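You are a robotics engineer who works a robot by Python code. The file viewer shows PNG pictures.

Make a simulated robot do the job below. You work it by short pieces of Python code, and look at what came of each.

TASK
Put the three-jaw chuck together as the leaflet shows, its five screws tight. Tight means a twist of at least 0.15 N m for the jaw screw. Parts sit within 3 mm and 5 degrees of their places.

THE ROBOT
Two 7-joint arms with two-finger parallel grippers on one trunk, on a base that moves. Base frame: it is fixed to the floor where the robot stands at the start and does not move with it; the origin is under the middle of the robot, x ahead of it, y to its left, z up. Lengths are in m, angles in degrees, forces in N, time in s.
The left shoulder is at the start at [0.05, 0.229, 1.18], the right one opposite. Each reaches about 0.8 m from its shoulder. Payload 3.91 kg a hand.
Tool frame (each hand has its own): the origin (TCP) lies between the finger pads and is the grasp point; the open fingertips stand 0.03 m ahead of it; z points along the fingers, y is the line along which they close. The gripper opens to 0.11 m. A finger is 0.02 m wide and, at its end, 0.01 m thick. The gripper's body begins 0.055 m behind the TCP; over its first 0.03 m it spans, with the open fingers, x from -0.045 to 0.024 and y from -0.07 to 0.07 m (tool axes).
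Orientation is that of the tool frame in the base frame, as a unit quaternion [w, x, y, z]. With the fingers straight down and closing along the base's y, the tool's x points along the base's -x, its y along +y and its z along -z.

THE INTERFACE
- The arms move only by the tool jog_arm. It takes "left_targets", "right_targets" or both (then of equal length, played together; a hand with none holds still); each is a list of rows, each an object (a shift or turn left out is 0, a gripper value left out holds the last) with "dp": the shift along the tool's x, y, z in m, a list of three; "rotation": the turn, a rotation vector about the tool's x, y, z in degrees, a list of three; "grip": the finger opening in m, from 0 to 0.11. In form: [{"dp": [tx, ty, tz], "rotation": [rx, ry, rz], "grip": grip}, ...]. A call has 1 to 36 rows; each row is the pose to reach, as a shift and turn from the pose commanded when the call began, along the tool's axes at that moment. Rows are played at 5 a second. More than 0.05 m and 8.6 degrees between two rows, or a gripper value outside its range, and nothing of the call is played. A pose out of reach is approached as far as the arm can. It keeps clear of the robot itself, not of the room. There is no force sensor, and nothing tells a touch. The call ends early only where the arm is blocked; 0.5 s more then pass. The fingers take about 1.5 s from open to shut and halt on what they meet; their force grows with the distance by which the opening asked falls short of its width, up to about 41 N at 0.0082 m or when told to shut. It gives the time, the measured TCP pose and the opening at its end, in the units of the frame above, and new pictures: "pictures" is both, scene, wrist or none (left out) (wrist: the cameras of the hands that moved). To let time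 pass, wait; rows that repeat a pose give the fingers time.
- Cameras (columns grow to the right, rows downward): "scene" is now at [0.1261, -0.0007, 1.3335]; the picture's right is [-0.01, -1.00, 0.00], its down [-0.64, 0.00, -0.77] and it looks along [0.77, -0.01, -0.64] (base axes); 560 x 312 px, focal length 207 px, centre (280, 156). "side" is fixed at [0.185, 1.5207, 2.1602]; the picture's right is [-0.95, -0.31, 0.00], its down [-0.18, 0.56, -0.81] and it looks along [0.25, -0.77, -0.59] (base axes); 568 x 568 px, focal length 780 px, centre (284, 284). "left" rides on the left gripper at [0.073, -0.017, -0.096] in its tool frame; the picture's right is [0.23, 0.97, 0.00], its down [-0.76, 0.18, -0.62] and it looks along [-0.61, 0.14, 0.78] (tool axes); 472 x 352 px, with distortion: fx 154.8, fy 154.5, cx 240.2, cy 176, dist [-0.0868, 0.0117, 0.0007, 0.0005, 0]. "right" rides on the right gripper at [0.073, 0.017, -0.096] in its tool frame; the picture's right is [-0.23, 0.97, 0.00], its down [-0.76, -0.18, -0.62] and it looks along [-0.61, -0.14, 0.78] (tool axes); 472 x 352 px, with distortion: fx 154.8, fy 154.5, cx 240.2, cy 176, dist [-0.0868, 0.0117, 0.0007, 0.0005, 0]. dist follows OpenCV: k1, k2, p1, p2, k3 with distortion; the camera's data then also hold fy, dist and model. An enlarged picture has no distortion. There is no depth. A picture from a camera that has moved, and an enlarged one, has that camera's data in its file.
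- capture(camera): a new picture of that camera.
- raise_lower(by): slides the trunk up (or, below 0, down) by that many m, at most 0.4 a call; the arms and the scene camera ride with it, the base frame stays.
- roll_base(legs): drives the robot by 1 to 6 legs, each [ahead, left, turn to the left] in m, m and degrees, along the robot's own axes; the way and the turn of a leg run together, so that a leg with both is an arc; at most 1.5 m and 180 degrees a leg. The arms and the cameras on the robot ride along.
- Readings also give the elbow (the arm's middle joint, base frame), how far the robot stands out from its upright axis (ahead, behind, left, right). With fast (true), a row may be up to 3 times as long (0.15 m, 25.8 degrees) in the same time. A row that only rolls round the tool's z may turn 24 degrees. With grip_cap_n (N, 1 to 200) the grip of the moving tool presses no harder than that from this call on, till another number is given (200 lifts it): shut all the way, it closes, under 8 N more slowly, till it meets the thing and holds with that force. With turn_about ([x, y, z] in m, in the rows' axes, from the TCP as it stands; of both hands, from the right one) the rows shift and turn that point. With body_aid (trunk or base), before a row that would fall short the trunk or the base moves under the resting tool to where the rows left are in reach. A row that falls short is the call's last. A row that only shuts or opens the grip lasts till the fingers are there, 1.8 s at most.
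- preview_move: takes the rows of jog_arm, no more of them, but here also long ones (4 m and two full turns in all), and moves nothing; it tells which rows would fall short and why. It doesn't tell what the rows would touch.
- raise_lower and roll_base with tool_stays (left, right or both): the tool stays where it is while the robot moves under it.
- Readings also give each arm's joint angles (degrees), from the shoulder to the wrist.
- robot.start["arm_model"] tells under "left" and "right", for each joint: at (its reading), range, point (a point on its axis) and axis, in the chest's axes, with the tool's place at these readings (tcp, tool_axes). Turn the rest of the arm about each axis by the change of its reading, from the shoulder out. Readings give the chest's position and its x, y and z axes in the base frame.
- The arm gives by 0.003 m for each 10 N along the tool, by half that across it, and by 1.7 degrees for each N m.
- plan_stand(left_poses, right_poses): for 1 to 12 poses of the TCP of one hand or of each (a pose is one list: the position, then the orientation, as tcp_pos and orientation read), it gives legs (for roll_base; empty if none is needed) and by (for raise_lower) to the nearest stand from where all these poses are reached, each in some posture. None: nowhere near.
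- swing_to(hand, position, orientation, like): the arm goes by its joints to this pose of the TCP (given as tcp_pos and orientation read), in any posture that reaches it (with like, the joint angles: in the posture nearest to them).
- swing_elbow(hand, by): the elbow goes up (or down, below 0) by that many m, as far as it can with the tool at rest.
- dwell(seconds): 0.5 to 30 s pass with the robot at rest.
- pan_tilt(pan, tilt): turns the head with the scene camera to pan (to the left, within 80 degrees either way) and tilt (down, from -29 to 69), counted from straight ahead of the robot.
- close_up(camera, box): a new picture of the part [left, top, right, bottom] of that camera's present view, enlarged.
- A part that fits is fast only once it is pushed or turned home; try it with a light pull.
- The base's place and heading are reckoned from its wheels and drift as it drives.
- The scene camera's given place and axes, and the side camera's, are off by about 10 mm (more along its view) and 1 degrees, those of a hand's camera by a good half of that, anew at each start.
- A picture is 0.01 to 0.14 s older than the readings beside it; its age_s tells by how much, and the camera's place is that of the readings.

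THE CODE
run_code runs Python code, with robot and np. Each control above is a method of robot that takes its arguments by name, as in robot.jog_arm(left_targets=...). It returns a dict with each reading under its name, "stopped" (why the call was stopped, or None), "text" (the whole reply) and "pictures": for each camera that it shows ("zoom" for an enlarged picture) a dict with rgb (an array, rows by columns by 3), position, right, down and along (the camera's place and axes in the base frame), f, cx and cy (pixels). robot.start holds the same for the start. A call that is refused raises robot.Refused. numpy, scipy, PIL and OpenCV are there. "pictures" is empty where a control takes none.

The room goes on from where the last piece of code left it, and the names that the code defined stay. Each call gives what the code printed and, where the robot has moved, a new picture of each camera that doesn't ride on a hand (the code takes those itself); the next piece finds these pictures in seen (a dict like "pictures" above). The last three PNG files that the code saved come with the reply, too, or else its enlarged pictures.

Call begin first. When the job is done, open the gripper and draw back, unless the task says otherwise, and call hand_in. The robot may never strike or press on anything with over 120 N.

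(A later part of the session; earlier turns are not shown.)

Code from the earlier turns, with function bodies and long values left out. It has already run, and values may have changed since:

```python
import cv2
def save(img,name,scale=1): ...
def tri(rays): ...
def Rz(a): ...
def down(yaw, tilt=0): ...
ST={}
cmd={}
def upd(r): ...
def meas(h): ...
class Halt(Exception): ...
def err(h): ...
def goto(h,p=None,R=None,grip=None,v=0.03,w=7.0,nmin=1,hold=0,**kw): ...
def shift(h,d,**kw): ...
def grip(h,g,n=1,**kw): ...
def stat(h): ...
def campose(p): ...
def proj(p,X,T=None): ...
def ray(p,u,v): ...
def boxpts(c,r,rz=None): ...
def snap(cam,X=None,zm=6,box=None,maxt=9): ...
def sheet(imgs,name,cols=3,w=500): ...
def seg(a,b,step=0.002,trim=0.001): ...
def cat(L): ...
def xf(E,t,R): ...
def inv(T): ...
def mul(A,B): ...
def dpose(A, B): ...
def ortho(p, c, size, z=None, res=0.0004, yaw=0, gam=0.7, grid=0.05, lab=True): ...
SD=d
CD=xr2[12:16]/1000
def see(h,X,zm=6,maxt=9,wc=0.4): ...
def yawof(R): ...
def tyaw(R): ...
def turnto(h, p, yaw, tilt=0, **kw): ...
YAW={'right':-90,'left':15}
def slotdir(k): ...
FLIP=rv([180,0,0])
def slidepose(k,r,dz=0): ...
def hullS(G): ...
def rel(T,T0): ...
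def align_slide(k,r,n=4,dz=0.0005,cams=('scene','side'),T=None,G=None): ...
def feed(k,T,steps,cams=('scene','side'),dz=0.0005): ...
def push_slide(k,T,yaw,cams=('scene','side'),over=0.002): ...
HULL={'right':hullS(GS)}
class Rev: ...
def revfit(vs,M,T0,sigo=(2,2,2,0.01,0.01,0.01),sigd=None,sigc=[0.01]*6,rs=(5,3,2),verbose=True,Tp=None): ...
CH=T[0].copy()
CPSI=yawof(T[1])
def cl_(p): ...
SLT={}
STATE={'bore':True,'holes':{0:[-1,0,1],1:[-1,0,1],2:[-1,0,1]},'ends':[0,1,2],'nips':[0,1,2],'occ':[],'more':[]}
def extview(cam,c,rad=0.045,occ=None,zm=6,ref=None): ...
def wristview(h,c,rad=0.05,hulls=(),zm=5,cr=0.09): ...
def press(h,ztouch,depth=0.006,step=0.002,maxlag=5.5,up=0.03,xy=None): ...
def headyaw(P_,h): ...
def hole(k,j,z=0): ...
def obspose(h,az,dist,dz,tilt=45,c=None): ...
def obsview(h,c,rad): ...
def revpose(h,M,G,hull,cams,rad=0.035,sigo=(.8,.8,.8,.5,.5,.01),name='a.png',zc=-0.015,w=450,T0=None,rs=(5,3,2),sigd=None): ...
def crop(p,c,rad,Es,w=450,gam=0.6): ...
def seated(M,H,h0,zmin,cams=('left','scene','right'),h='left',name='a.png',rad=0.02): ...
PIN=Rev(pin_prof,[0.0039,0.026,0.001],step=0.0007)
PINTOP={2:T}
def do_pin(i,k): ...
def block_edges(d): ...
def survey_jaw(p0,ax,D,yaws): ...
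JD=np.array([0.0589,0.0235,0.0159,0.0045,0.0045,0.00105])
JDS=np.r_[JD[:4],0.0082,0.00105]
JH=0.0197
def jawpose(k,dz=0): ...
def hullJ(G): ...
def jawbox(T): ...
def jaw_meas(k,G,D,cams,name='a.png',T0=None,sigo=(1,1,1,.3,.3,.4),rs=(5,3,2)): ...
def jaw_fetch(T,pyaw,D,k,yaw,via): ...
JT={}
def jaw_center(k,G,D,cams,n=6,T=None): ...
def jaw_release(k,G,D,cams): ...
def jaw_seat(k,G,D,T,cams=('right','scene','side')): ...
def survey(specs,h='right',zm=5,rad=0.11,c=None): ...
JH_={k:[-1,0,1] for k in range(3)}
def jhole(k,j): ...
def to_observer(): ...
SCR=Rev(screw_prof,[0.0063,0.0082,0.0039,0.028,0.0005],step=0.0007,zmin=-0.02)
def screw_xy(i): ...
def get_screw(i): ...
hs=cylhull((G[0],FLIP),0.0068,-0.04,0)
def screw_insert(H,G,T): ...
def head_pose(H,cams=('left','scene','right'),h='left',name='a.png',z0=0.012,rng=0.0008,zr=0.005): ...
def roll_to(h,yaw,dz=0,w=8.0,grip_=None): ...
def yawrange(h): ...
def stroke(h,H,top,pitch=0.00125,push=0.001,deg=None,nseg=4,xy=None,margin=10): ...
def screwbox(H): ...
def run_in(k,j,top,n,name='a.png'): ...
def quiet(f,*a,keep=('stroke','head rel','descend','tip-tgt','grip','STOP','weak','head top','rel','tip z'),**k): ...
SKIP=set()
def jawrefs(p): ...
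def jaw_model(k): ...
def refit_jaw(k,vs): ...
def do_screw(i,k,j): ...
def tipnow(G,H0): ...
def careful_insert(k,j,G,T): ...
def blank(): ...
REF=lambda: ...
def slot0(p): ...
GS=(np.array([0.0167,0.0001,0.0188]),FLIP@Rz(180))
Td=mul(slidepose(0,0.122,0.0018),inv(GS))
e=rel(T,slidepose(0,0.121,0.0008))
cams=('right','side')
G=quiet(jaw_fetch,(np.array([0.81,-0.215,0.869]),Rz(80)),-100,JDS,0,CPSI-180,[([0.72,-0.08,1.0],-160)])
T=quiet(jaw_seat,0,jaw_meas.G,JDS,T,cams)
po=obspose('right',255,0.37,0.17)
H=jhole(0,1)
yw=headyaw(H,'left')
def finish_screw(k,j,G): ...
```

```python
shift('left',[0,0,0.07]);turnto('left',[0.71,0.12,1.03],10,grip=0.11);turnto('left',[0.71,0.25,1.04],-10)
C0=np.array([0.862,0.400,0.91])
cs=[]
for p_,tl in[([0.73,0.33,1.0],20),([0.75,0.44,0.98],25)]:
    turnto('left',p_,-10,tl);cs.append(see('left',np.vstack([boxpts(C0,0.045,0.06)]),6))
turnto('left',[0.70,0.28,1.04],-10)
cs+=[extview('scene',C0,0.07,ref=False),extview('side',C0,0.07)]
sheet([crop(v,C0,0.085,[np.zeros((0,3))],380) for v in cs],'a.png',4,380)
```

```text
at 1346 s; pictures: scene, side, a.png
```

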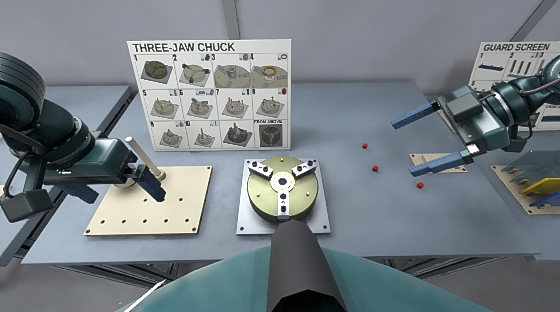

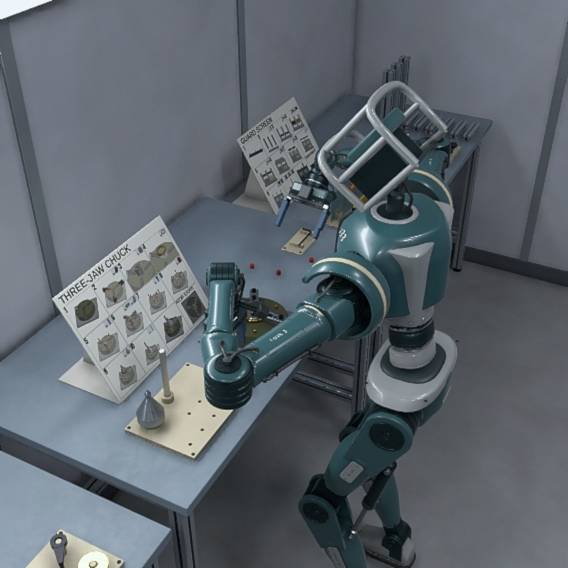

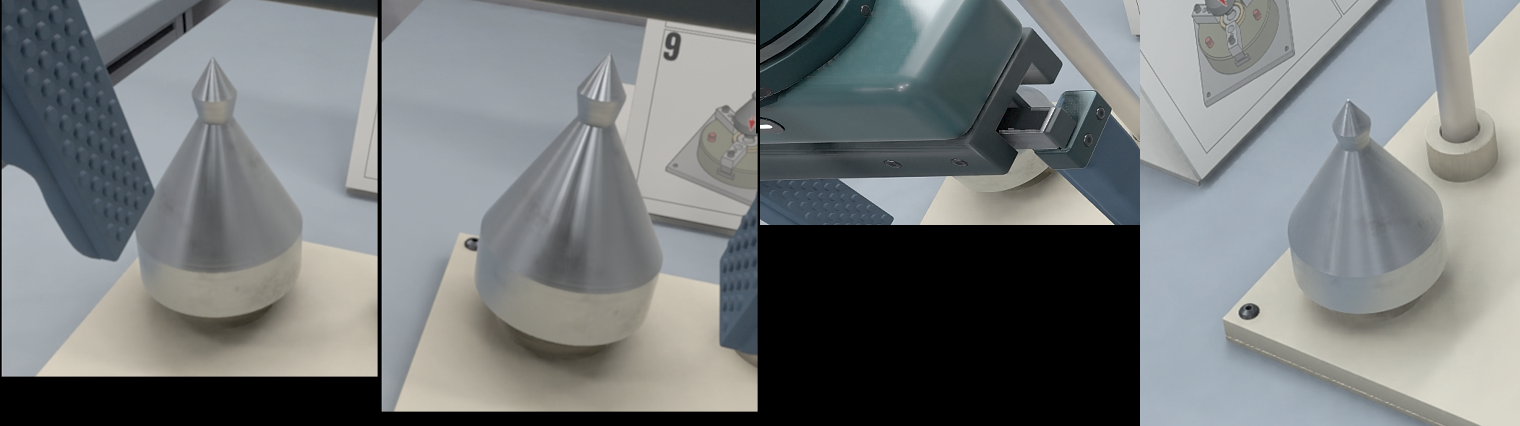

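```python
cs=[cs[0],cs[1],cs[3]]
for v in cs: v['occ']=[]
def cone_prof(d):
    R,hb,hc,rn,rk,hk,ht,rb=d   # origin: top of band
    return [(0,-hb),(rb,-hb),(R,0),(rn,hc),(rk,hc+hk),(0,hc+hk+ht)]
def uncrop(p,c,rad,w,u,v):
    uv=proj(p,boxpts(c,rad*0.85,rad*0.6));x0,y0=np.maximum(uv.min(0),0).astype(int);x1,y1=uv.max(0).astype(int);x1=min(x1,p['rgb'].shape[1]);y1=min(y1,p['rgb'].shape[0]);s=(x1-x0)/w
    return (x1-u*s,y1-v*s) if campose(p)[1][2,1]>0.8 else (x0+u*s,y0+v*s)
tip,e=tri([ray(v,*uncrop(v,C0,0.085,380,*uv)) for v,uv in zip(cs,[(212,56),(610-380,53),(1347-1140,98)])]);print(tip,e)
CONE=Rev(cone_prof,[0.0315,0.019,0.052,0.005,0.007,0.008,0.014,0.0305],crease=(2,),step=0.0015)
T0=(tip-[0,0,0.074],np.eye(3))
T,d=revfit(cs,CONE,T0,sigo=(1,1,3,.01,.01,.01),sigd=[1.5,3,4,1,1,2,2,1.5],sigc=[1,1,1,.05,.05,.05],rs=(16,12,8,5,3,2));CONE.d=d;TCONE=T;print(T[0])
for v,C in zip(cs,revfit.cams): v['T']=C
sheet([crop(v,C0,0.075,[CONE.E(T,v)],450) for v in cs],'a.png',3,450)
```

```text
[0.8528 0.3922 0.9684] [0.000453701373888979, 0.0006935241858616853, 0.0003528581296416475]
  rev good/n ['179/208', '180/205', '202/220'] d [-0.82 -0.14  5.36  0.    0.    0.  ] [31.87 21.19 45.85  5.9   7.82  9.21 14.05 31.73]
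[0.852  0.3921 0.8997]
at 1346 s; pictures: a.png
```

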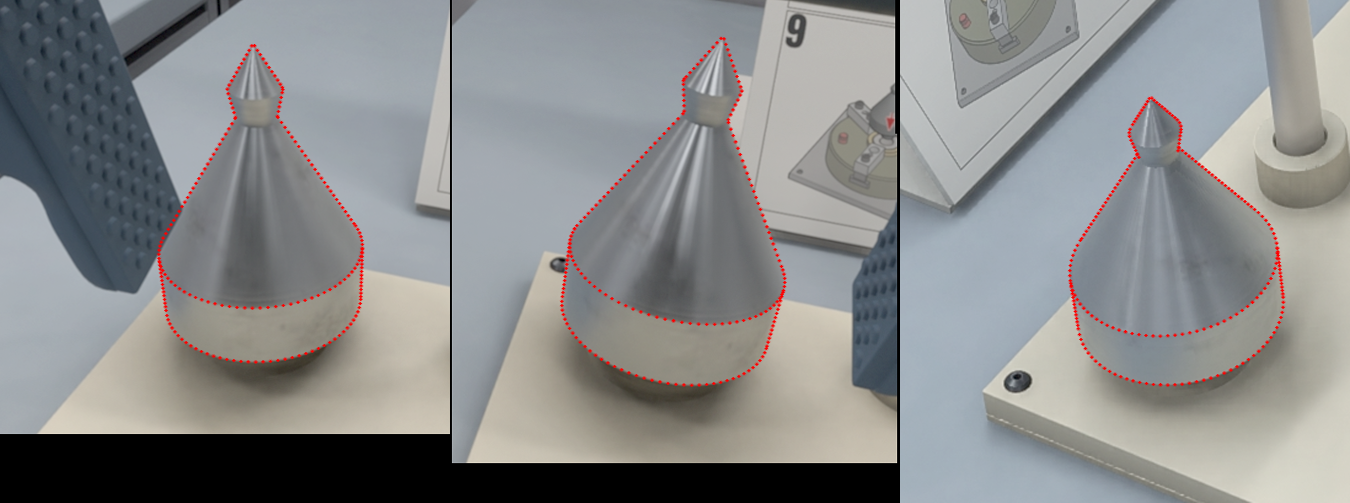

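```python
def find_head(k,j,z0,name=None):
    SKIP.clear();SKIP.add(k);H=jhole(k,j);yw=headyaw(H,'left')
    turnto('left',[*H[:2],max(cmd['left'][0][2],H[2]+0.055)],yw,grip=0.024);turnto('left',H+[0,0,0.0445],yw,v=0.012)
    own=[b for b in STATE['occ'][5:] if np.linalg.norm(b[0][0]-H)<0.006];STATE['occ']=[b for b in STATE['occ'] if not any(b is o for o in own)]
    T=head_pose(H,z0=z0,zr=0.002,rng=0.002,name=name);STATE['occ'].append(screwbox(H));refit_jaw(k,head_pose.vs)
    off=dpose(cmd['left'],head_pose.vs[0]['tool']);return T,off
def tighten_stroke(k,j,xy,seg=27,bias=0.0005,maxlag=1.6,deg=None,capn=200):
    h='left';H=jhole(k,j);lo,hi=yawrange(h);hi-=10;lo+=10
    if deg: lo=hi-deg
    roll_to(h,hi,w=22);goto(h,np.r_[xy,H[2]+0.0017+0.03],down(hi),v=0.005,hold=1);gw=grip(h,0.0,2,grip_cap_n=capn)
    home=hole(k,j)-slotdir(k)*bias;d=(home-cmd[h][0])@slotdir(k)
    if d<0: shift(h,slotdir(k)*d,v=0.001)
    L=[]
    for y in np.arange(hi-seg,lo-1,-seg):
        roll_to(h,y,w=7);L.append(round(float(err(h)[1][2]),2))
        if L[-1]>maxlag: break
    print('tighten',k,j,'gw',gw,ST['left_grip_width'],'yawlag',L);grip(h,0.022,2);return cmd[h][0][:2].copy(),L
turnto('left',[0.72,0.12,1.02],60,grip=0.024)
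T,off=quiet(find_head,2,-1,0.0097);print(np.round(off,2))
xy,L=tighten_stroke(2,-1,T[0][:2]);xy,L=tighten_stroke(2,-1,hole(2,-1)[:2])
T,off=quiet(find_head,2,-1,0.0085,'a.png')
```

```text
head rel [0.11 0.36 9.89]
  jaw 2 rel [-1.    0.23  0.25  0.    0.    0.17]
[ 0.4  -0.11 -0.37 -0.02  0.2  -0.02]
tighten 2 -1 gw 0.0122 0.0122 yawlag [-0.2, -0.31, 0.11, -0.2, -0.0, -0.29, 0.02, -0.06, 0.36, 0.02, 0.21, 0.13]
tighten 2 -1 gw 0.0117 0.0121 yawlag [-0.23, -0.17, -0.05, -0.0, -0.03, -0.18, 0.3, -0.15, 0.3, -0.18, 0.29, -0.03]
  head rel [-1.22 -0.12  8.18]
  jaw 2 rel [-0.49  0.17  0.24  0.    0.   -2.76]
at 1402 s; pictures: scene, side, a.png
```

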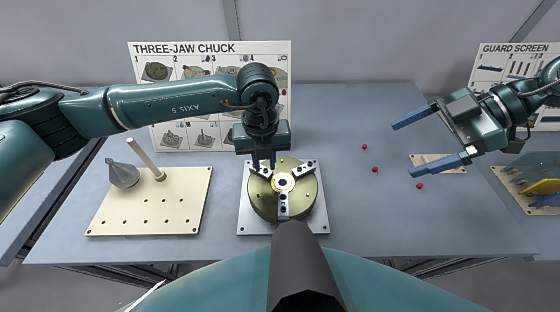

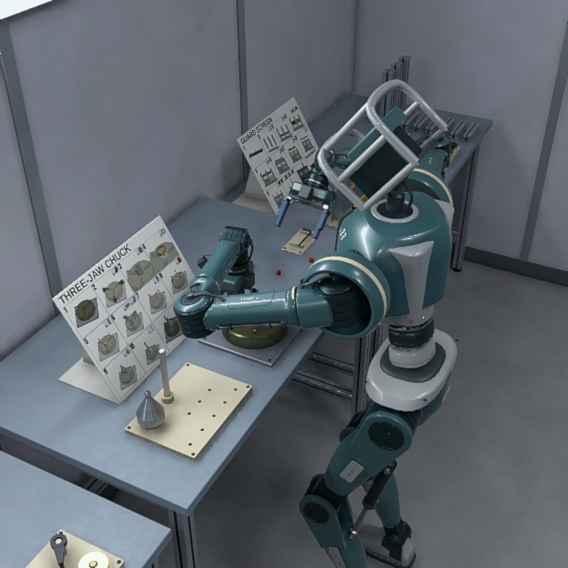

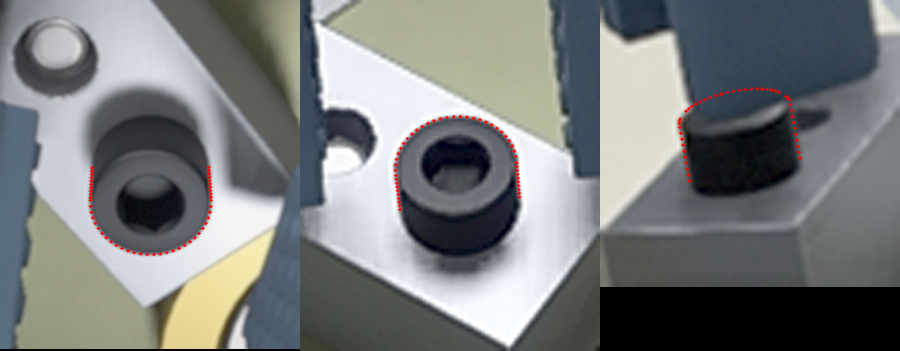

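```python
import inspect
print(cmd['left'],cmd['right'],YAW)
print(meas('left'),meas('right'))
```

```text
(array([0.7713, 0.0267, 0.9672]), array([[ 0.9976, -0.069 ,  0.    ],
       [-0.069 , -0.9976,  0.    ],
       [ 0.    ,  0.    , -1.    ]])) (array([ 0.6907, -0.2574,  1.0575]), array([[-0.183 , -0.9659,  0.183 ],
       [-0.683 ,  0.2588,  0.683 ],
       [-0.7071, -0.    , -0.7071]])) {'right': -285, 'left': np.float64(176.0460710961747)}
(array([0.7712, 0.0273, 0.9668]), array([[ 0.9978, -0.066 ,  0.0041],
       [-0.066 , -0.9978,  0.0039],
       [ 0.0039, -0.0041, -1.    ]])) (array([ 0.6884, -0.2581,  1.0568]), array([[-0.1815, -0.9653,  0.1877],
       [-0.6815,  0.2611,  0.6837],
       [-0.7089, -0.0038, -0.7053]]))
at 1402 s; pictures: none, as the robot has not moved
```

```python
shift('left',[0,0,0.015],hold=1)
T,off=find_head(2,1,0.0097)
xy=T[0][:2]-off[:2]/1000
xy,L=tighten_stroke(2,1,xy)
shift('left',[0,0,0.012],hold=1)
T,off=find_head(2,1,0.0086,name='a.png')
```

```text
wrist ref n=116 med=0.20 [ 0.24  0.35 -1.43 -0.06 -0.12 -0.14]
  coarse 1.0 [-1.6  0.8 -0.8]
  rev good/n ['49/49', '49/49', '23/47'] d [ 0.44 -0.04  0.98  0.    0.    0.  ] 
  head rel [-1.16  0.76  9.88]
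  coarse 0.59 [-0.  -0.3  0. ] 0
  fit n [28, 55, 41] / 60 med px [0.2, 0.2, 0.44] d [-0.12  0.22  0.01  0.    0.   -0.03]
  jaw 2 rel [-0.35  0.13  0.25  0.    0.   -2.79]
tighten 2 1 gw 0.0121 0.0121 yawlag [-0.05, 0.1, -0.23, -0.04, 0.15, -0.13, 0.09, 0.07, -0.07, -0.07, 0.08, 0.11]
  wrist ref n=115 med=0.18 [ 0.64 -0.17 -1.3  -0.04 -0.08  0.03]
  coarse 1.0 [-0.8  0.8 -0.8]
  rev good/n ['49/49', '49/49', '18/47'] d [0.21 0.17 1.   0.   0.   0.  ] 
  head rel [-0.59  0.97  8.8 ]
  coarse 0.63 [0.6 0.3 0. ] -1
  fit n [31, 53, 43] / 60 med px [0.17, 0.24, 0.59] d [-0.25 -0.08  0.05  0.    0.    0.62]
  jaw 2 rel [-0.74  0.26  0.3   0.    0.   -3.17]
at 1431 s; pictures: scene, side, a.png
```

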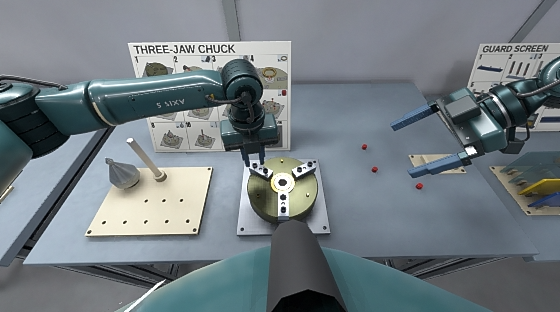

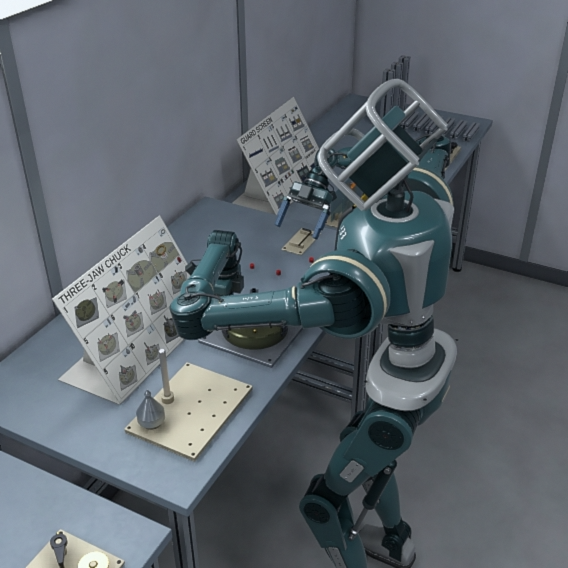

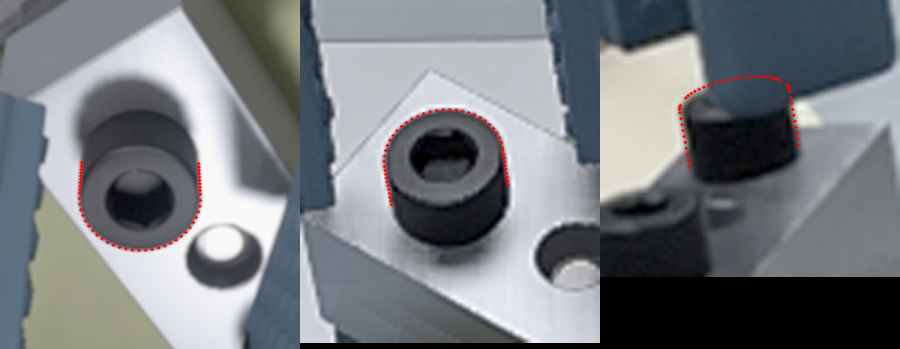

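```python
print(JD,SD,JH)
def squarejaw(k,yaw,ztip=-0.012,capn=200,dy=0):
    h='left';P_,R_=jawpose(k);c=JT[k][0].copy();lat=Rz(90)@slotdir(k);c+=lat*((P_-c)@lat)
    turnto(h,[*cmd[h][0][:2],max(cmd[h][0][2],c[2]+0.05)],YAW[h]);turnto(h,c+[0,0,0.05],yaw,grip=0.045)
    p=wristview(h,c,0.04);off=dpose(cmd[h],p['tool'])
    turnto(h,c+[-off[0]/1000,-off[1]/1000,0.03+ztip],yaw+dy,v=0.01);print('e0',np.round(err(h),2))
    print('gw',grip(h,0.0,2,grip_cap_n=capn),np.round(err(h),2));grip(h,0.045,2);shift(h,[0,0,0.02-ztip],v=0.01,hold=1)
    vs=[wristview(h,c,0.04),extview('scene',c,0.04),obsview('right',c,0.04)];refit_jaw(k,vs)
    sheet([crop(v,c,0.04,[xf(jaw_model(k)(None),*JT[k])],400) for v in vs],'a.png',3,400)
az=np.degrees(np.arctan2(slotdir(2)[1],slotdir(2)[0]));print(az,tyaw(jawpose(2)[1]) if 0 else '')
squarejaw(2,az+180,dy=0.5)
```

```text
[0.0589 0.0235 0.0159 0.0045 0.0045 0.001 ] [0.0543 0.0202 0.0158 0.0042] 0.0197
49.87730837469655 
  wrist ref n=89 med=0.14 [ 0.39 -0.22 -0.38 -0.08 -0.21 -0.04]
e0 [[ 0.68  1.04 -1.32]
 [-0.05 -0.15 -0.07]]
gw 0.0236 [[ 1.18  0.94 -1.42]
 [-0.11 -0.3  -0.58]]
  wrist ref n=90 med=0.16 [ 0.47  0.45 -1.08 -0.11  0.1  -0.06]
  coarse 0.69 [0.3 0.3 0. ] 1
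  fit n [57, 39, 39] / 60 med px [0.69, 0.25, 0.37] d [-0.01 -0.13 -0.15  0.    0.    0.75]
  jaw 2 rel [-1.05  0.37  0.15  0.    0.   -1.41]
at 1438 s; pictures: scene, side, a.png
```

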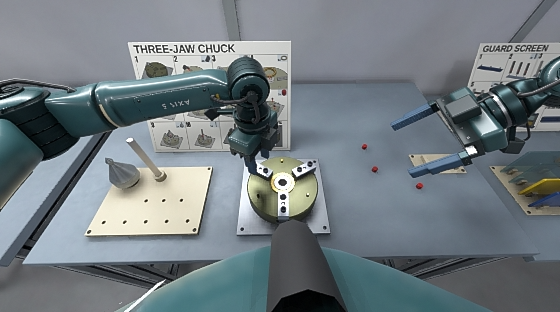

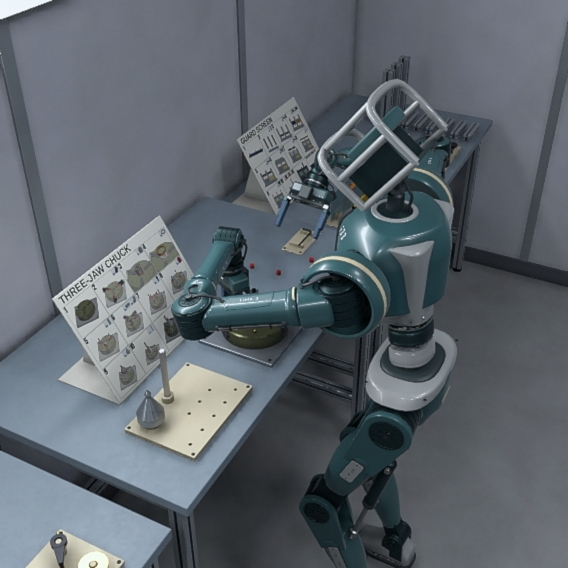

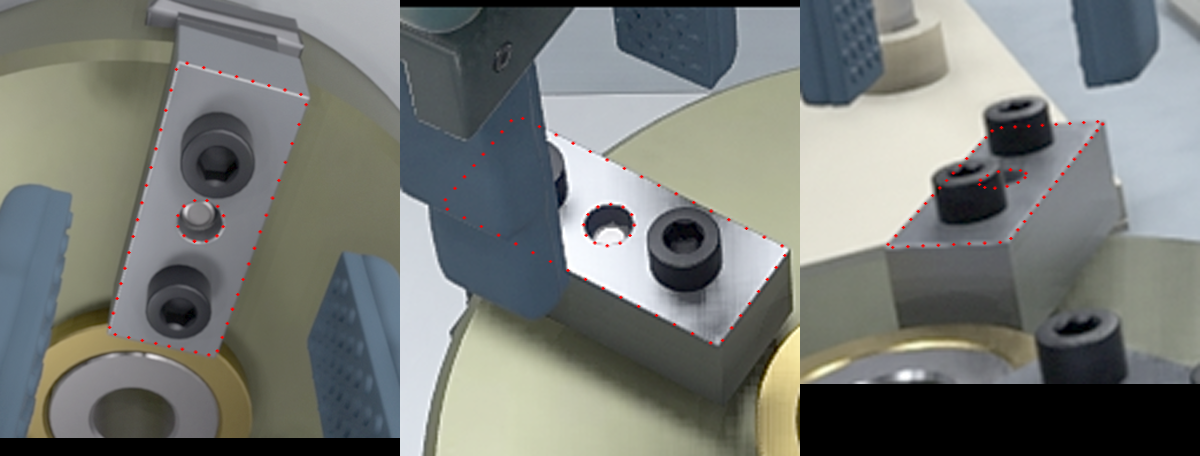

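```python
c=JT[2][0]
pw=wristview('left',c,0.04)
ims=[]
for j,z in((1,0.0088),(-1,0.0082)):
    H=jhole(2,j)+[0,0,z]
    q=snap('left',boxpts(H,0.012,0.004),6);q['T']=pw['T']
    ims.append(ortho(q,H,0.02,res=0.00004,grid=0,gam=0.6))
    print(q['f'],np.linalg.norm(pw['T'][0]-H))
sheet(ims,'a.png',2,500)
```

```text
wrist ref n=89 med=0.13 [ 0.48  0.47 -1.08 -0.11  0.1  -0.06]
897.8 0.15519738135264385
915.5 0.1708669453028592
at 1438 s; pictures: a.png
```

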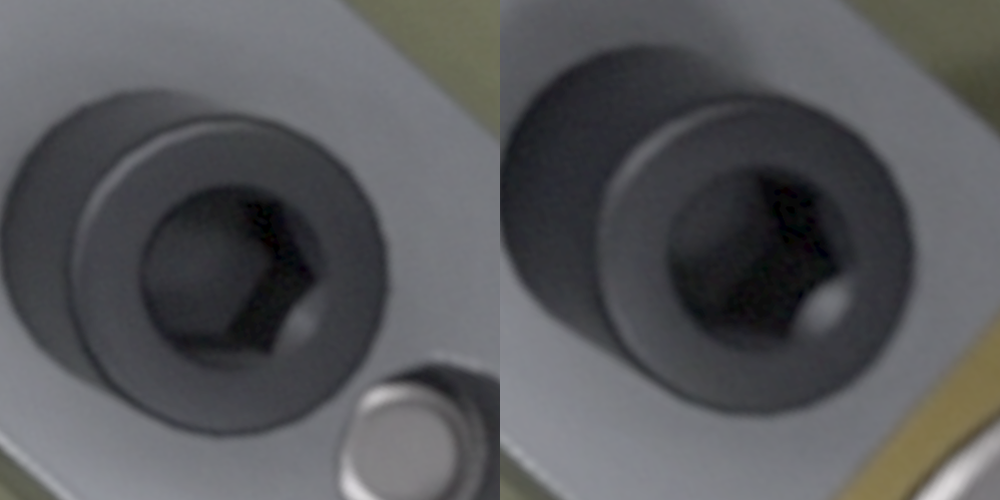

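```python
def hexview(H,T=None,h='left',size=0.016):
    if T is None: T=wristview(h,H,0.02)['T']
    q=snap(h,boxpts(H,0.010,0.003),6);q['T']=T
    im=ortho(q,H,size,res=0.00004,grid=0,gam=0.6).astype(np.float32);n=im.shape[0];c=im[n//4:3*n//4,n//4:3*n//4]
    lo,hi=np.percentile(c,0.5),np.percentile(c,99.5);return np.clip((cv2.GaussianBlur(im,(0,0),2)-lo)/(hi-lo)*230+10,0,255).astype(np.uint8)
def fstroke(k,j,xy,deg=324,seg=27,bias=0.0004,maxlag=1.6,zt=0.0026,hi=None):
    h='left';H=jhole(k,j);lo_,hi_=yawrange(h);hi=hi_-10 if hi is None else hi;lo=max(hi-deg,lo_+8)
    roll_to(h,hi,w=22);goto(h,np.r_[xy,H[2]+zt+0.03],down(hi),v=0.005,hold=1);gw=grip(h,0.0,2,grip_cap_n=200)
    home=hole(k,j)-slotdir(k)*bias;d=(home-cmd[h][0])@slotdir(k)
    if d<0: shift(h,slotdir(k)*d,v=0.001)
    L=[]
    for y in np.arange(hi-seg,lo-1,-seg):
        roll_to(h,y,w=7);L.append(round(float(err(h)[1][2]),2))
        if L[-1]>maxlag: break
    print('stroke',k,j,'gw',gw,ST['left_grip_width'],'yawlag',L,'z',round(err(h)[0][2],1));grip(h,0.022,2);return cmd[h][0][:2].copy(),L
T,off=find_head(2,1,0.0088)
xy=T[0][:2]-off[:2]/1000
xy,L=fstroke(2,1,xy)
shift('left',[0,0,0.012],hold=1)
T,off=find_head(2,1,0.0083);im1=hexview(T[0],head_pose.vs[0]['T'])
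xy=T[0][:2]-off[:2]/1000
xy,L=fstroke(2,1,xy,deg=30,seg=5,hi=YAW['left']+15)
shift('left',[0,0,0.012],hold=1)
T,off=find_head(2,1,0.0083);im2=hexview(T[0],head_pose.vs[0]['T'])
sheet([im1,im2],'a.png',2,400)
```

```text
wrist ref n=113 med=0.17 [-0.1   0.51 -0.3   0.07  0.16 -0.1 ]
  coarse 1.0 [-1.6  0.4 -0.8]
  rev good/n ['49/49', '49/49', '20/47'] d [0.43 0.33 0.84 0.   0.   0.  ] 
  head rel [-1.17  0.73  8.84]
  coarse 0.61 [-0. -0.  0.] 0
  fit n [28, 54, 42] / 60 med px [0.18, 0.26, 0.57] d [-0.21 -0.05  0.1   0.    0.    0.06]
  jaw 2 rel [-0.88  0.24  0.24  0.    0.   -1.35]
stroke 2 1 gw 0.0115 0.0121 yawlag [0.01, 0.09, 0.09, 0.06, 0.05, 0.02, 0.41, -0.09, 0.0, -0.1, 0.18, 0.42] z -1.4
  wrist ref n=115 med=0.21 [-0.    0.41 -0.71 -0.11 -0.04  0.04]
  coarse 1.0 [-1.2 -0.4 -0.8]
  rev good/n ['49/49', '49/49', '19/47'] d [0.31 0.37 0.83 0.   0.   0.  ] 
  head rel [-0.89 -0.03  8.33]
  coarse 0.61 [-0.3 -0.6  0. ] -1
  fit n [28, 54, 44] / 60 med px [0.14, 0.2, 0.46] d [ 0.03  0.15  0.02  0.    0.   -0.77]
  jaw 2 rel [-0.37  0.33  0.27  0.    0.   -3.13]
stroke 2 1 gw 0.0113 0.0122 yawlag [0.18, 0.35, 0.53, 0.6, 0.44, 0.38] z -1.5
  wrist ref n=115 med=0.13 [ 0.85  0.13 -0.51 -0.08  0.01  0.02]
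  coarse 1.0 [-1.6  0.4 -0.8]
  rev good/n ['49/49', '49/49', '22/47'] d [0.45 0.21 0.87 0.   0.   0.  ] 
  head rel [-1.15  0.61  8.37]
  coarse 0.63 [-0.  -0.3  0. ] 0
  fit n [29, 56, 44] / 60 med px [0.22, 0.23, 0.52] d [-0.16  0.14  0.05  0.    0.   -0.02]
  jaw 2 rel [-0.14  0.3   0.32  0.    0.   -3.15]
at 1476 s; pictures: scene, side, a.png
```

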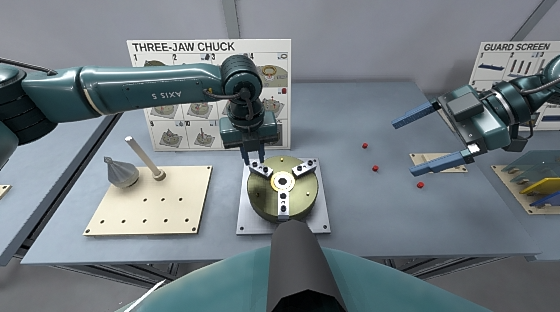

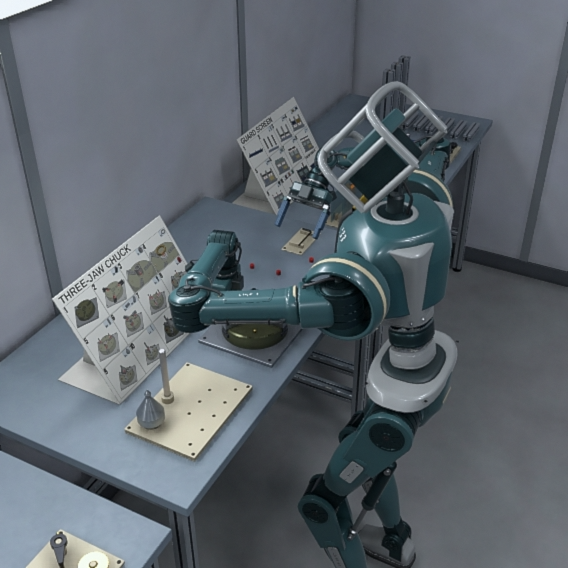

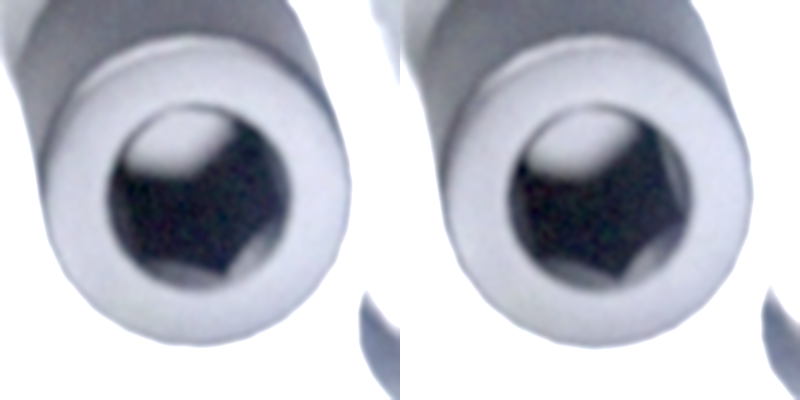

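```python
def twistlog(steps):
    L=[]
    for s in steps:
        roll_to('left',YAW['left']-s,w=7);L.append(round(float(err('left')[1][2]),2))
    return L
print('free',twistlog([1]*10))
H=jhole(2,1);xy=T[0][:2]-off[:2]/1000
goto('left',np.r_[xy,H[2]+0.0026+0.03],v=0.005,hold=1);print(np.round(err('left'),2));print(grip('left',0.0,2),np.round(err('left'),2))
print('held',twistlog([1]*14))
for s in (0.5,1,2):
    upd(robot.dwell(seconds=s));print('dwell',s,np.round(err('left')[1],2))
print('held',twistlog([2]*8))
grip('left',0.022,2);print('open',np.round(err('left'),2))
shift('left',[0,0,0.012],hold=1)
T,off=find_head(2,1,0.0083);im3=hexview(T[0],head_pose.vs[0]['T'])
sheet([im2,im3],'a.png',2,400)
```

```text
free [0.07, -0.19, -0.1, 0.09, 0.06, 0.03, -0.01, -0.15, -0.07, 0.01]
[[-0.32  0.69 -0.44]
 [-0.12 -0.1   0.01]]
0.0118 [[-0.22  0.69 -0.34]
 [-0.24 -0.1   0.01]]
held [0.43, 0.51, 0.37, 0.2, 0.41, 0.24, 0.54, 0.28, 0.36, 0.19, 0.27, 0.44, 0.27, 0.35]
dwell 0.5 [ 0.09 -0.14  0.23]
dwell 1 [ 0.09 -0.14  0.23]
dwell 2 [ 0.09 -0.14  0.23]
held [0.46, 0.34, 0.34, 0.09, 0.06, 0.14, 0.22, 0.15]
open [[-1.12  1.29 -1.34]
 [-0.11  0.04  0.05]]
  wrist ref n=117 med=0.15 [ 0.2   0.95 -0.85 -0.12 -0.14 -0.27]
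  coarse 1.0 [-1.2  0.8 -1.2]
  rev good/n ['49/49', '49/49', '17/47'] d [0.27 0.18 1.22 0.   0.   0.  ] 
  head rel [-0.93  0.98  8.32]
  coarse 0.62 [-0.   0.3  0. ] -1
  fit n [29, 55, 42] / 60 med px [0.25, 0.28, 0.55] d [ 0.13 -0.04 -0.    0.    0.    0.96]
  jaw 2 rel [-0.42  0.24  0.31  0.    0.   -3.19]
at 1499 s; pictures: scene, side, a.png
```

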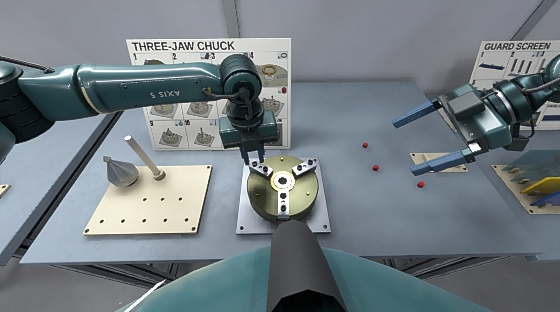

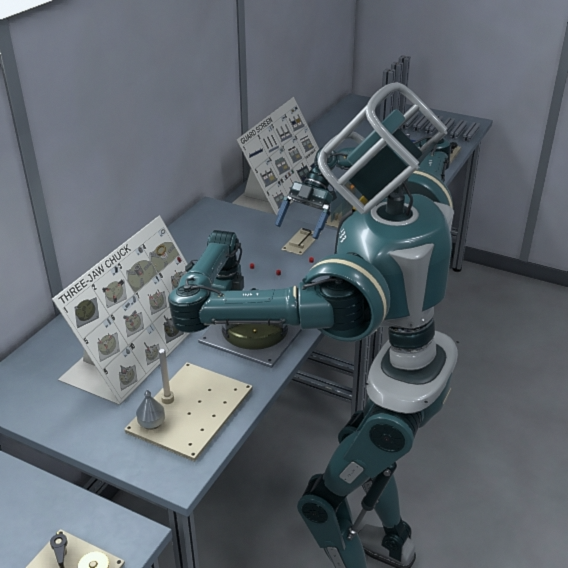

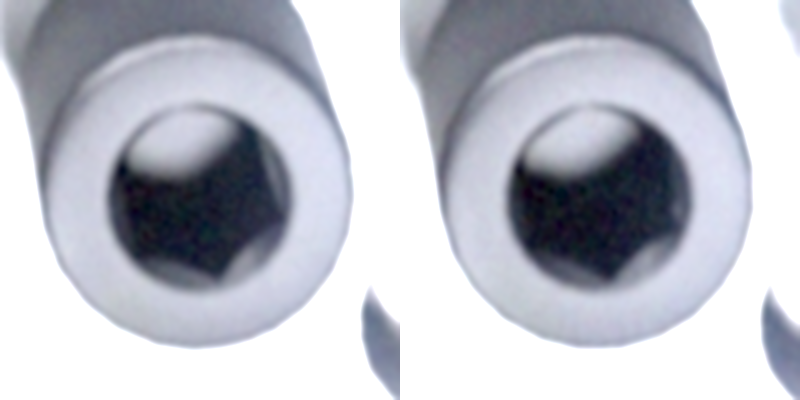

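```python
def rundown(k,j,z0):
    T,off=find_head(k,j,z0);xy=T[0][:2]-off[:2]/1000
    xy,L=fstroke(k,j,xy,seg=54)
    xy,L=fstroke(k,j,xy,seg=20,deg=220)
    shift('left',[0,0,0.012],hold=1)
    T,off=find_head(k,j,0.0083,name='a.png');return T
shift('left',[0,0,0.02],hold=1)
T=rundown(1,-1,0.0097)
```

```text
wrist ref n=210 med=0.33 [ 0.12  0.67 -1.75  0.17  0.15 -0.02]
  coarse 0.64 [-0.8  0.  -0.4]
  rev good/n ['44/49', '49/49', '2/47'] d [ 0.34 -0.19  0.57  0.    0.    0.  ] 
  head rel [-0.46 -0.19  9.87]
  coarse 0.61 [-0.  -0.3  0. ] 0
  fit n [38, 39, 37] / 60 med px [0.45, 0.18, 0.29] d [-0.1   0.3   0.03  0.    0.    0.  ]
  jaw 1 rel [-1.79 -0.06  0.29  0.    0.   -1.24]
stroke 1 -1 gw 0.0117 0.0117 yawlag [-0.4, -0.14, -0.1, 0.01, -0.21, -0.23] z -0.6
stroke 1 -1 gw 0.0114 0.012 yawlag [-0.17, -0.23, -0.23, -0.31, -0.27, -0.03, 0.18, 0.24, 0.12, 0.34, -0.09] z -1.1
  wrist ref n=214 med=0.32 [-0.85  0.21 -0.69 -0.21  0.08 -0.14]
  coarse 0.99 [-1.6  1.6 -0.8]
  rev good/n ['49/49', '49/49', '6/47'] d [ 0.57 -0.09  0.8   0.    0.    0.  ] 
  head rel [-1.03  1.51  8.3 ]
  coarse 0.64 [-0.9  1.5  0. ] 0
  fit n [43, 42, 41] / 60 med px [0.34, 0.15, 0.37] d [ 0.09  0.13 -0.01  0.    0.   -0.33]
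  jaw 1 rel [ 0.01  0.16  0.27  0.    0.   -1.57]
at 1542 s; pictures: scene, side, a.png
```

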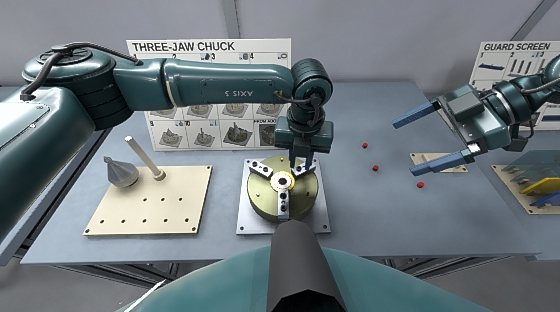

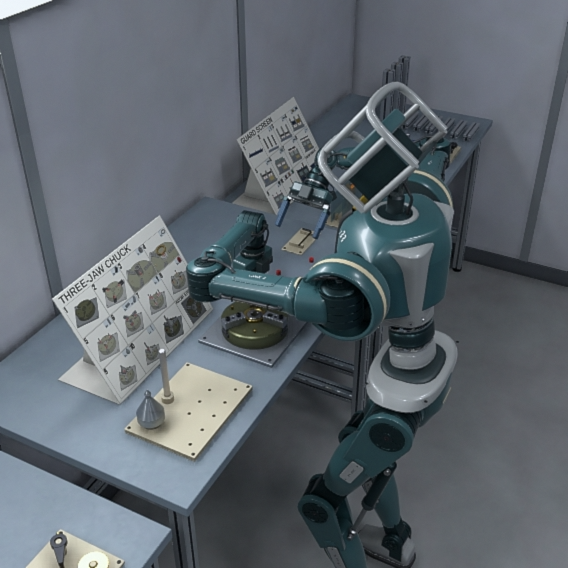

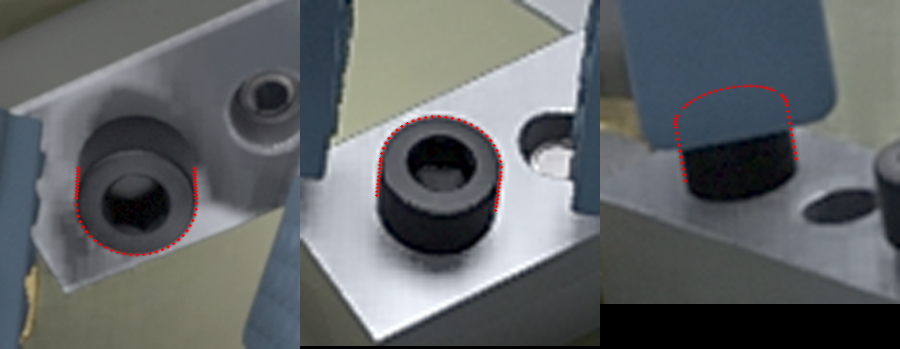

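```python
shift('left',[0,0,0.012],hold=1)
T=rundown(1,1,0.0097)
import shutil;shutil.copy('a.png','b.png')
shift('left',[0,0,0.02],hold=1)
T=rundown(0,1,0.0097)
```

```text
wrist ref n=158 med=0.37 [-0.01  0.22 -0.69 -0.17  0.09 -0.14]
  coarse 0.67 [ 0.   0.  -0.4]
  rev good/n ['50/50', '48/48', '2/46'] d [ 0.34 -0.2   0.61  0.    0.    0.  ] 
  head rel [ 0.34 -0.2   9.91]
  coarse 0.57 [-0.  -0.3  0. ] 0
  fit n [30, 53, 35] / 60 med px [0.24, 0.14, 0.41] d [0.13 0.24 0.04 0.   0.   0.01]
  jaw 1 rel [-0.09  0.05  0.31  0.    0.   -1.56]
stroke 1 1 gw 0.0116 0.0116 yawlag [-0.28, -0.11, -0.27, -0.26, -0.06, -0.13] z -1.1
stroke 1 1 gw 0.0117 0.0119 yawlag [-0.12, -0.24, -0.11, 0.04, 0.06, 0.14, 0.11, 0.13, 0.21, 0.55, -0.02] z -0.9
  wrist ref n=159 med=0.37 [-0.84  0.21 -1.88  0.04 -0.18 -0.04]
  coarse 0.67 [-0.4  0.  -0.4]
  rev good/n ['50/50', '48/48', '0/46'] d [ 0.64 -0.06  0.34  0.    0.    0.  ] 
  head rel [ 0.24 -0.06  8.24]
  coarse 0.56 [-0. -0.  0.] 0
  fit n [30, 51, 34] / 60 med px [0.23, 0.15, 0.39] d [ 0.03  0.06 -0.03  0.    0.    0.05]
  jaw 1 rel [-0.04  0.01  0.29  0.    0.   -1.51]
  wrist ref n=238 med=0.26 [ 0.1   0.4  -2.14  0.07 -0.   -0.24]
  scene ref weak 36 0.02939243666701242 [ 0.0021  0.003  -0.0003  0.0821 -0.0281  0.0658]
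  coarse 0.47 [-2.  0. -2.]
  rev good/n ['45/49', '24/49', '5/46'] d [1.44 0.06 1.71 0.   0.   0.  ] 
  head rel [-0.56  0.06  9.41]
  coarse 0.61 [-0.   0.3  0. ] 0
  fit n [64, 17, 65] / 72 med px [0.51, 0.35, 0.44] d [-0.04 -0.24 -0.04  0.    0.   -0.02]
  jaw 0 rel [ 0.02 -0.27  0.48  0.    0.   -0.88]
stroke 0 1 gw 0.0124 0.0124 yawlag [-0.2, 0.05, -0.0, -0.17, -0.44, -0.19] z -2.2
stroke 0 1 gw 0.0116 0.0115 yawlag [-0.12, -0.01, -0.33, -0.05, -0.38, 0.07, -0.11, 0.08, 0.09, 0.24, -0.13] z -0.9
  wrist ref n=240 med=0.28 [-0.65  0.27 -0.89 -0.18 -0.06  0.04]
  scene ref weak 36 0.02637190169846556 [ 0.0015  0.0028 -0.0002  0.0816  0.0108  0.1137]
  coarse 0.78 [-1.2  0.  -1.2]
  rev good/n ['44/49', '24/49', '9/46'] d [ 0.66 -0.29  0.79  0.    0.    0.  ] 
  head rel [-0.54 -0.29  7.89]
  coarse 0.62 [-0. -0.  0.] 0
  fit n [62, 16, 66] / 72 med px [0.48, 0.62, 0.37] d [-0.04 -0.33  0.04  0.    0.    0.31]
  jaw 0 rel [ 0.04 -0.6   0.52  0.    0.   -0.57]
at 1628 s; pictures: scene, side, b.png, a.png
```

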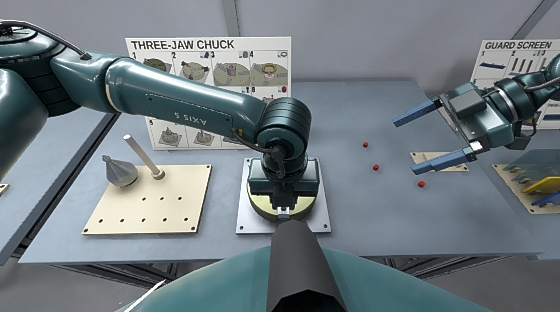

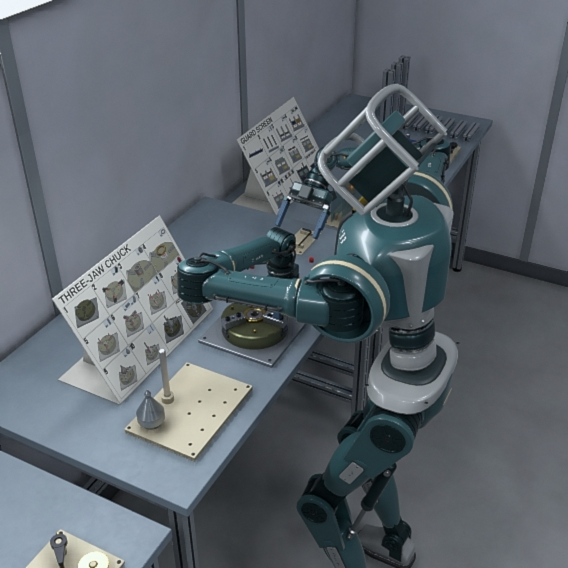

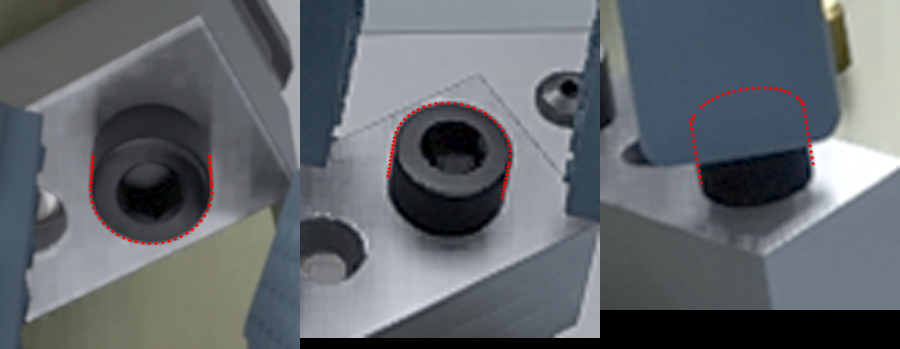

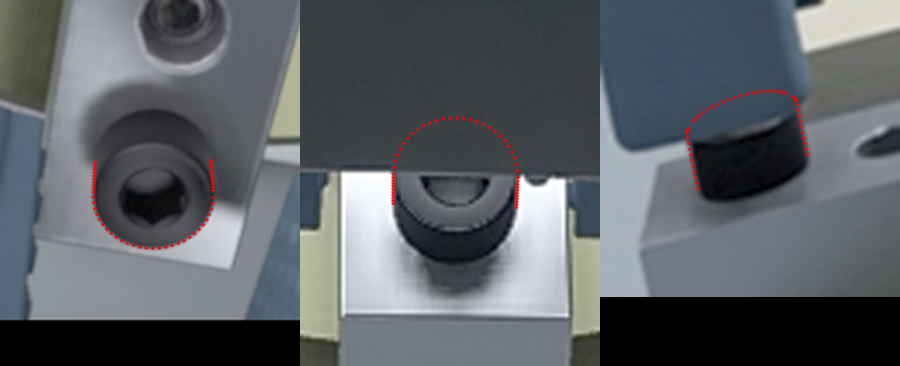

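```python
shift('left',[0,0,0.05],hold=1)
turnto('left',[0.71,0.12,1.03],10);turnto('left',[0.71,0.25,1.04],-10)
turnto('right',[0.69,-0.26,1.05],-285,0)
turnto('right',[0.72,-0.40,1.02],-190)
KC=np.array([0.738,-0.478,0.866])
turnto('right',[0.735,-0.478,0.96],-190);stat('right')
pk=see('right',boxpts(KC,0.075,0.01),6,maxt=9)
ps=snap('scene',boxpts(KC,0.075,0.01),6)
save(ortho(pk,KC,(0.12,0.16),res=0.0002,grid=0.02),'a.png')
save(pk['rgb'],'b.png',min(1,900/pk['rgb'].shape[1]))
save(ps['rgb'],'c.png',min(2,900/ps['rgb'].shape[1]))
```

```text
right p [ 0.7321 -0.4797  0.9584] err [-2.9 -1.7 -1.6] [-0.01 -0.11  0.02] g 0.11 q [73.6, 70.1, -80.0, 82.9, -94.8, 83.9, 12.5] el [0.4357, -0.4714, 1.1828] t 1640.8
at 1641 s; pictures: scene, side, a.png, b.png, c.png
```

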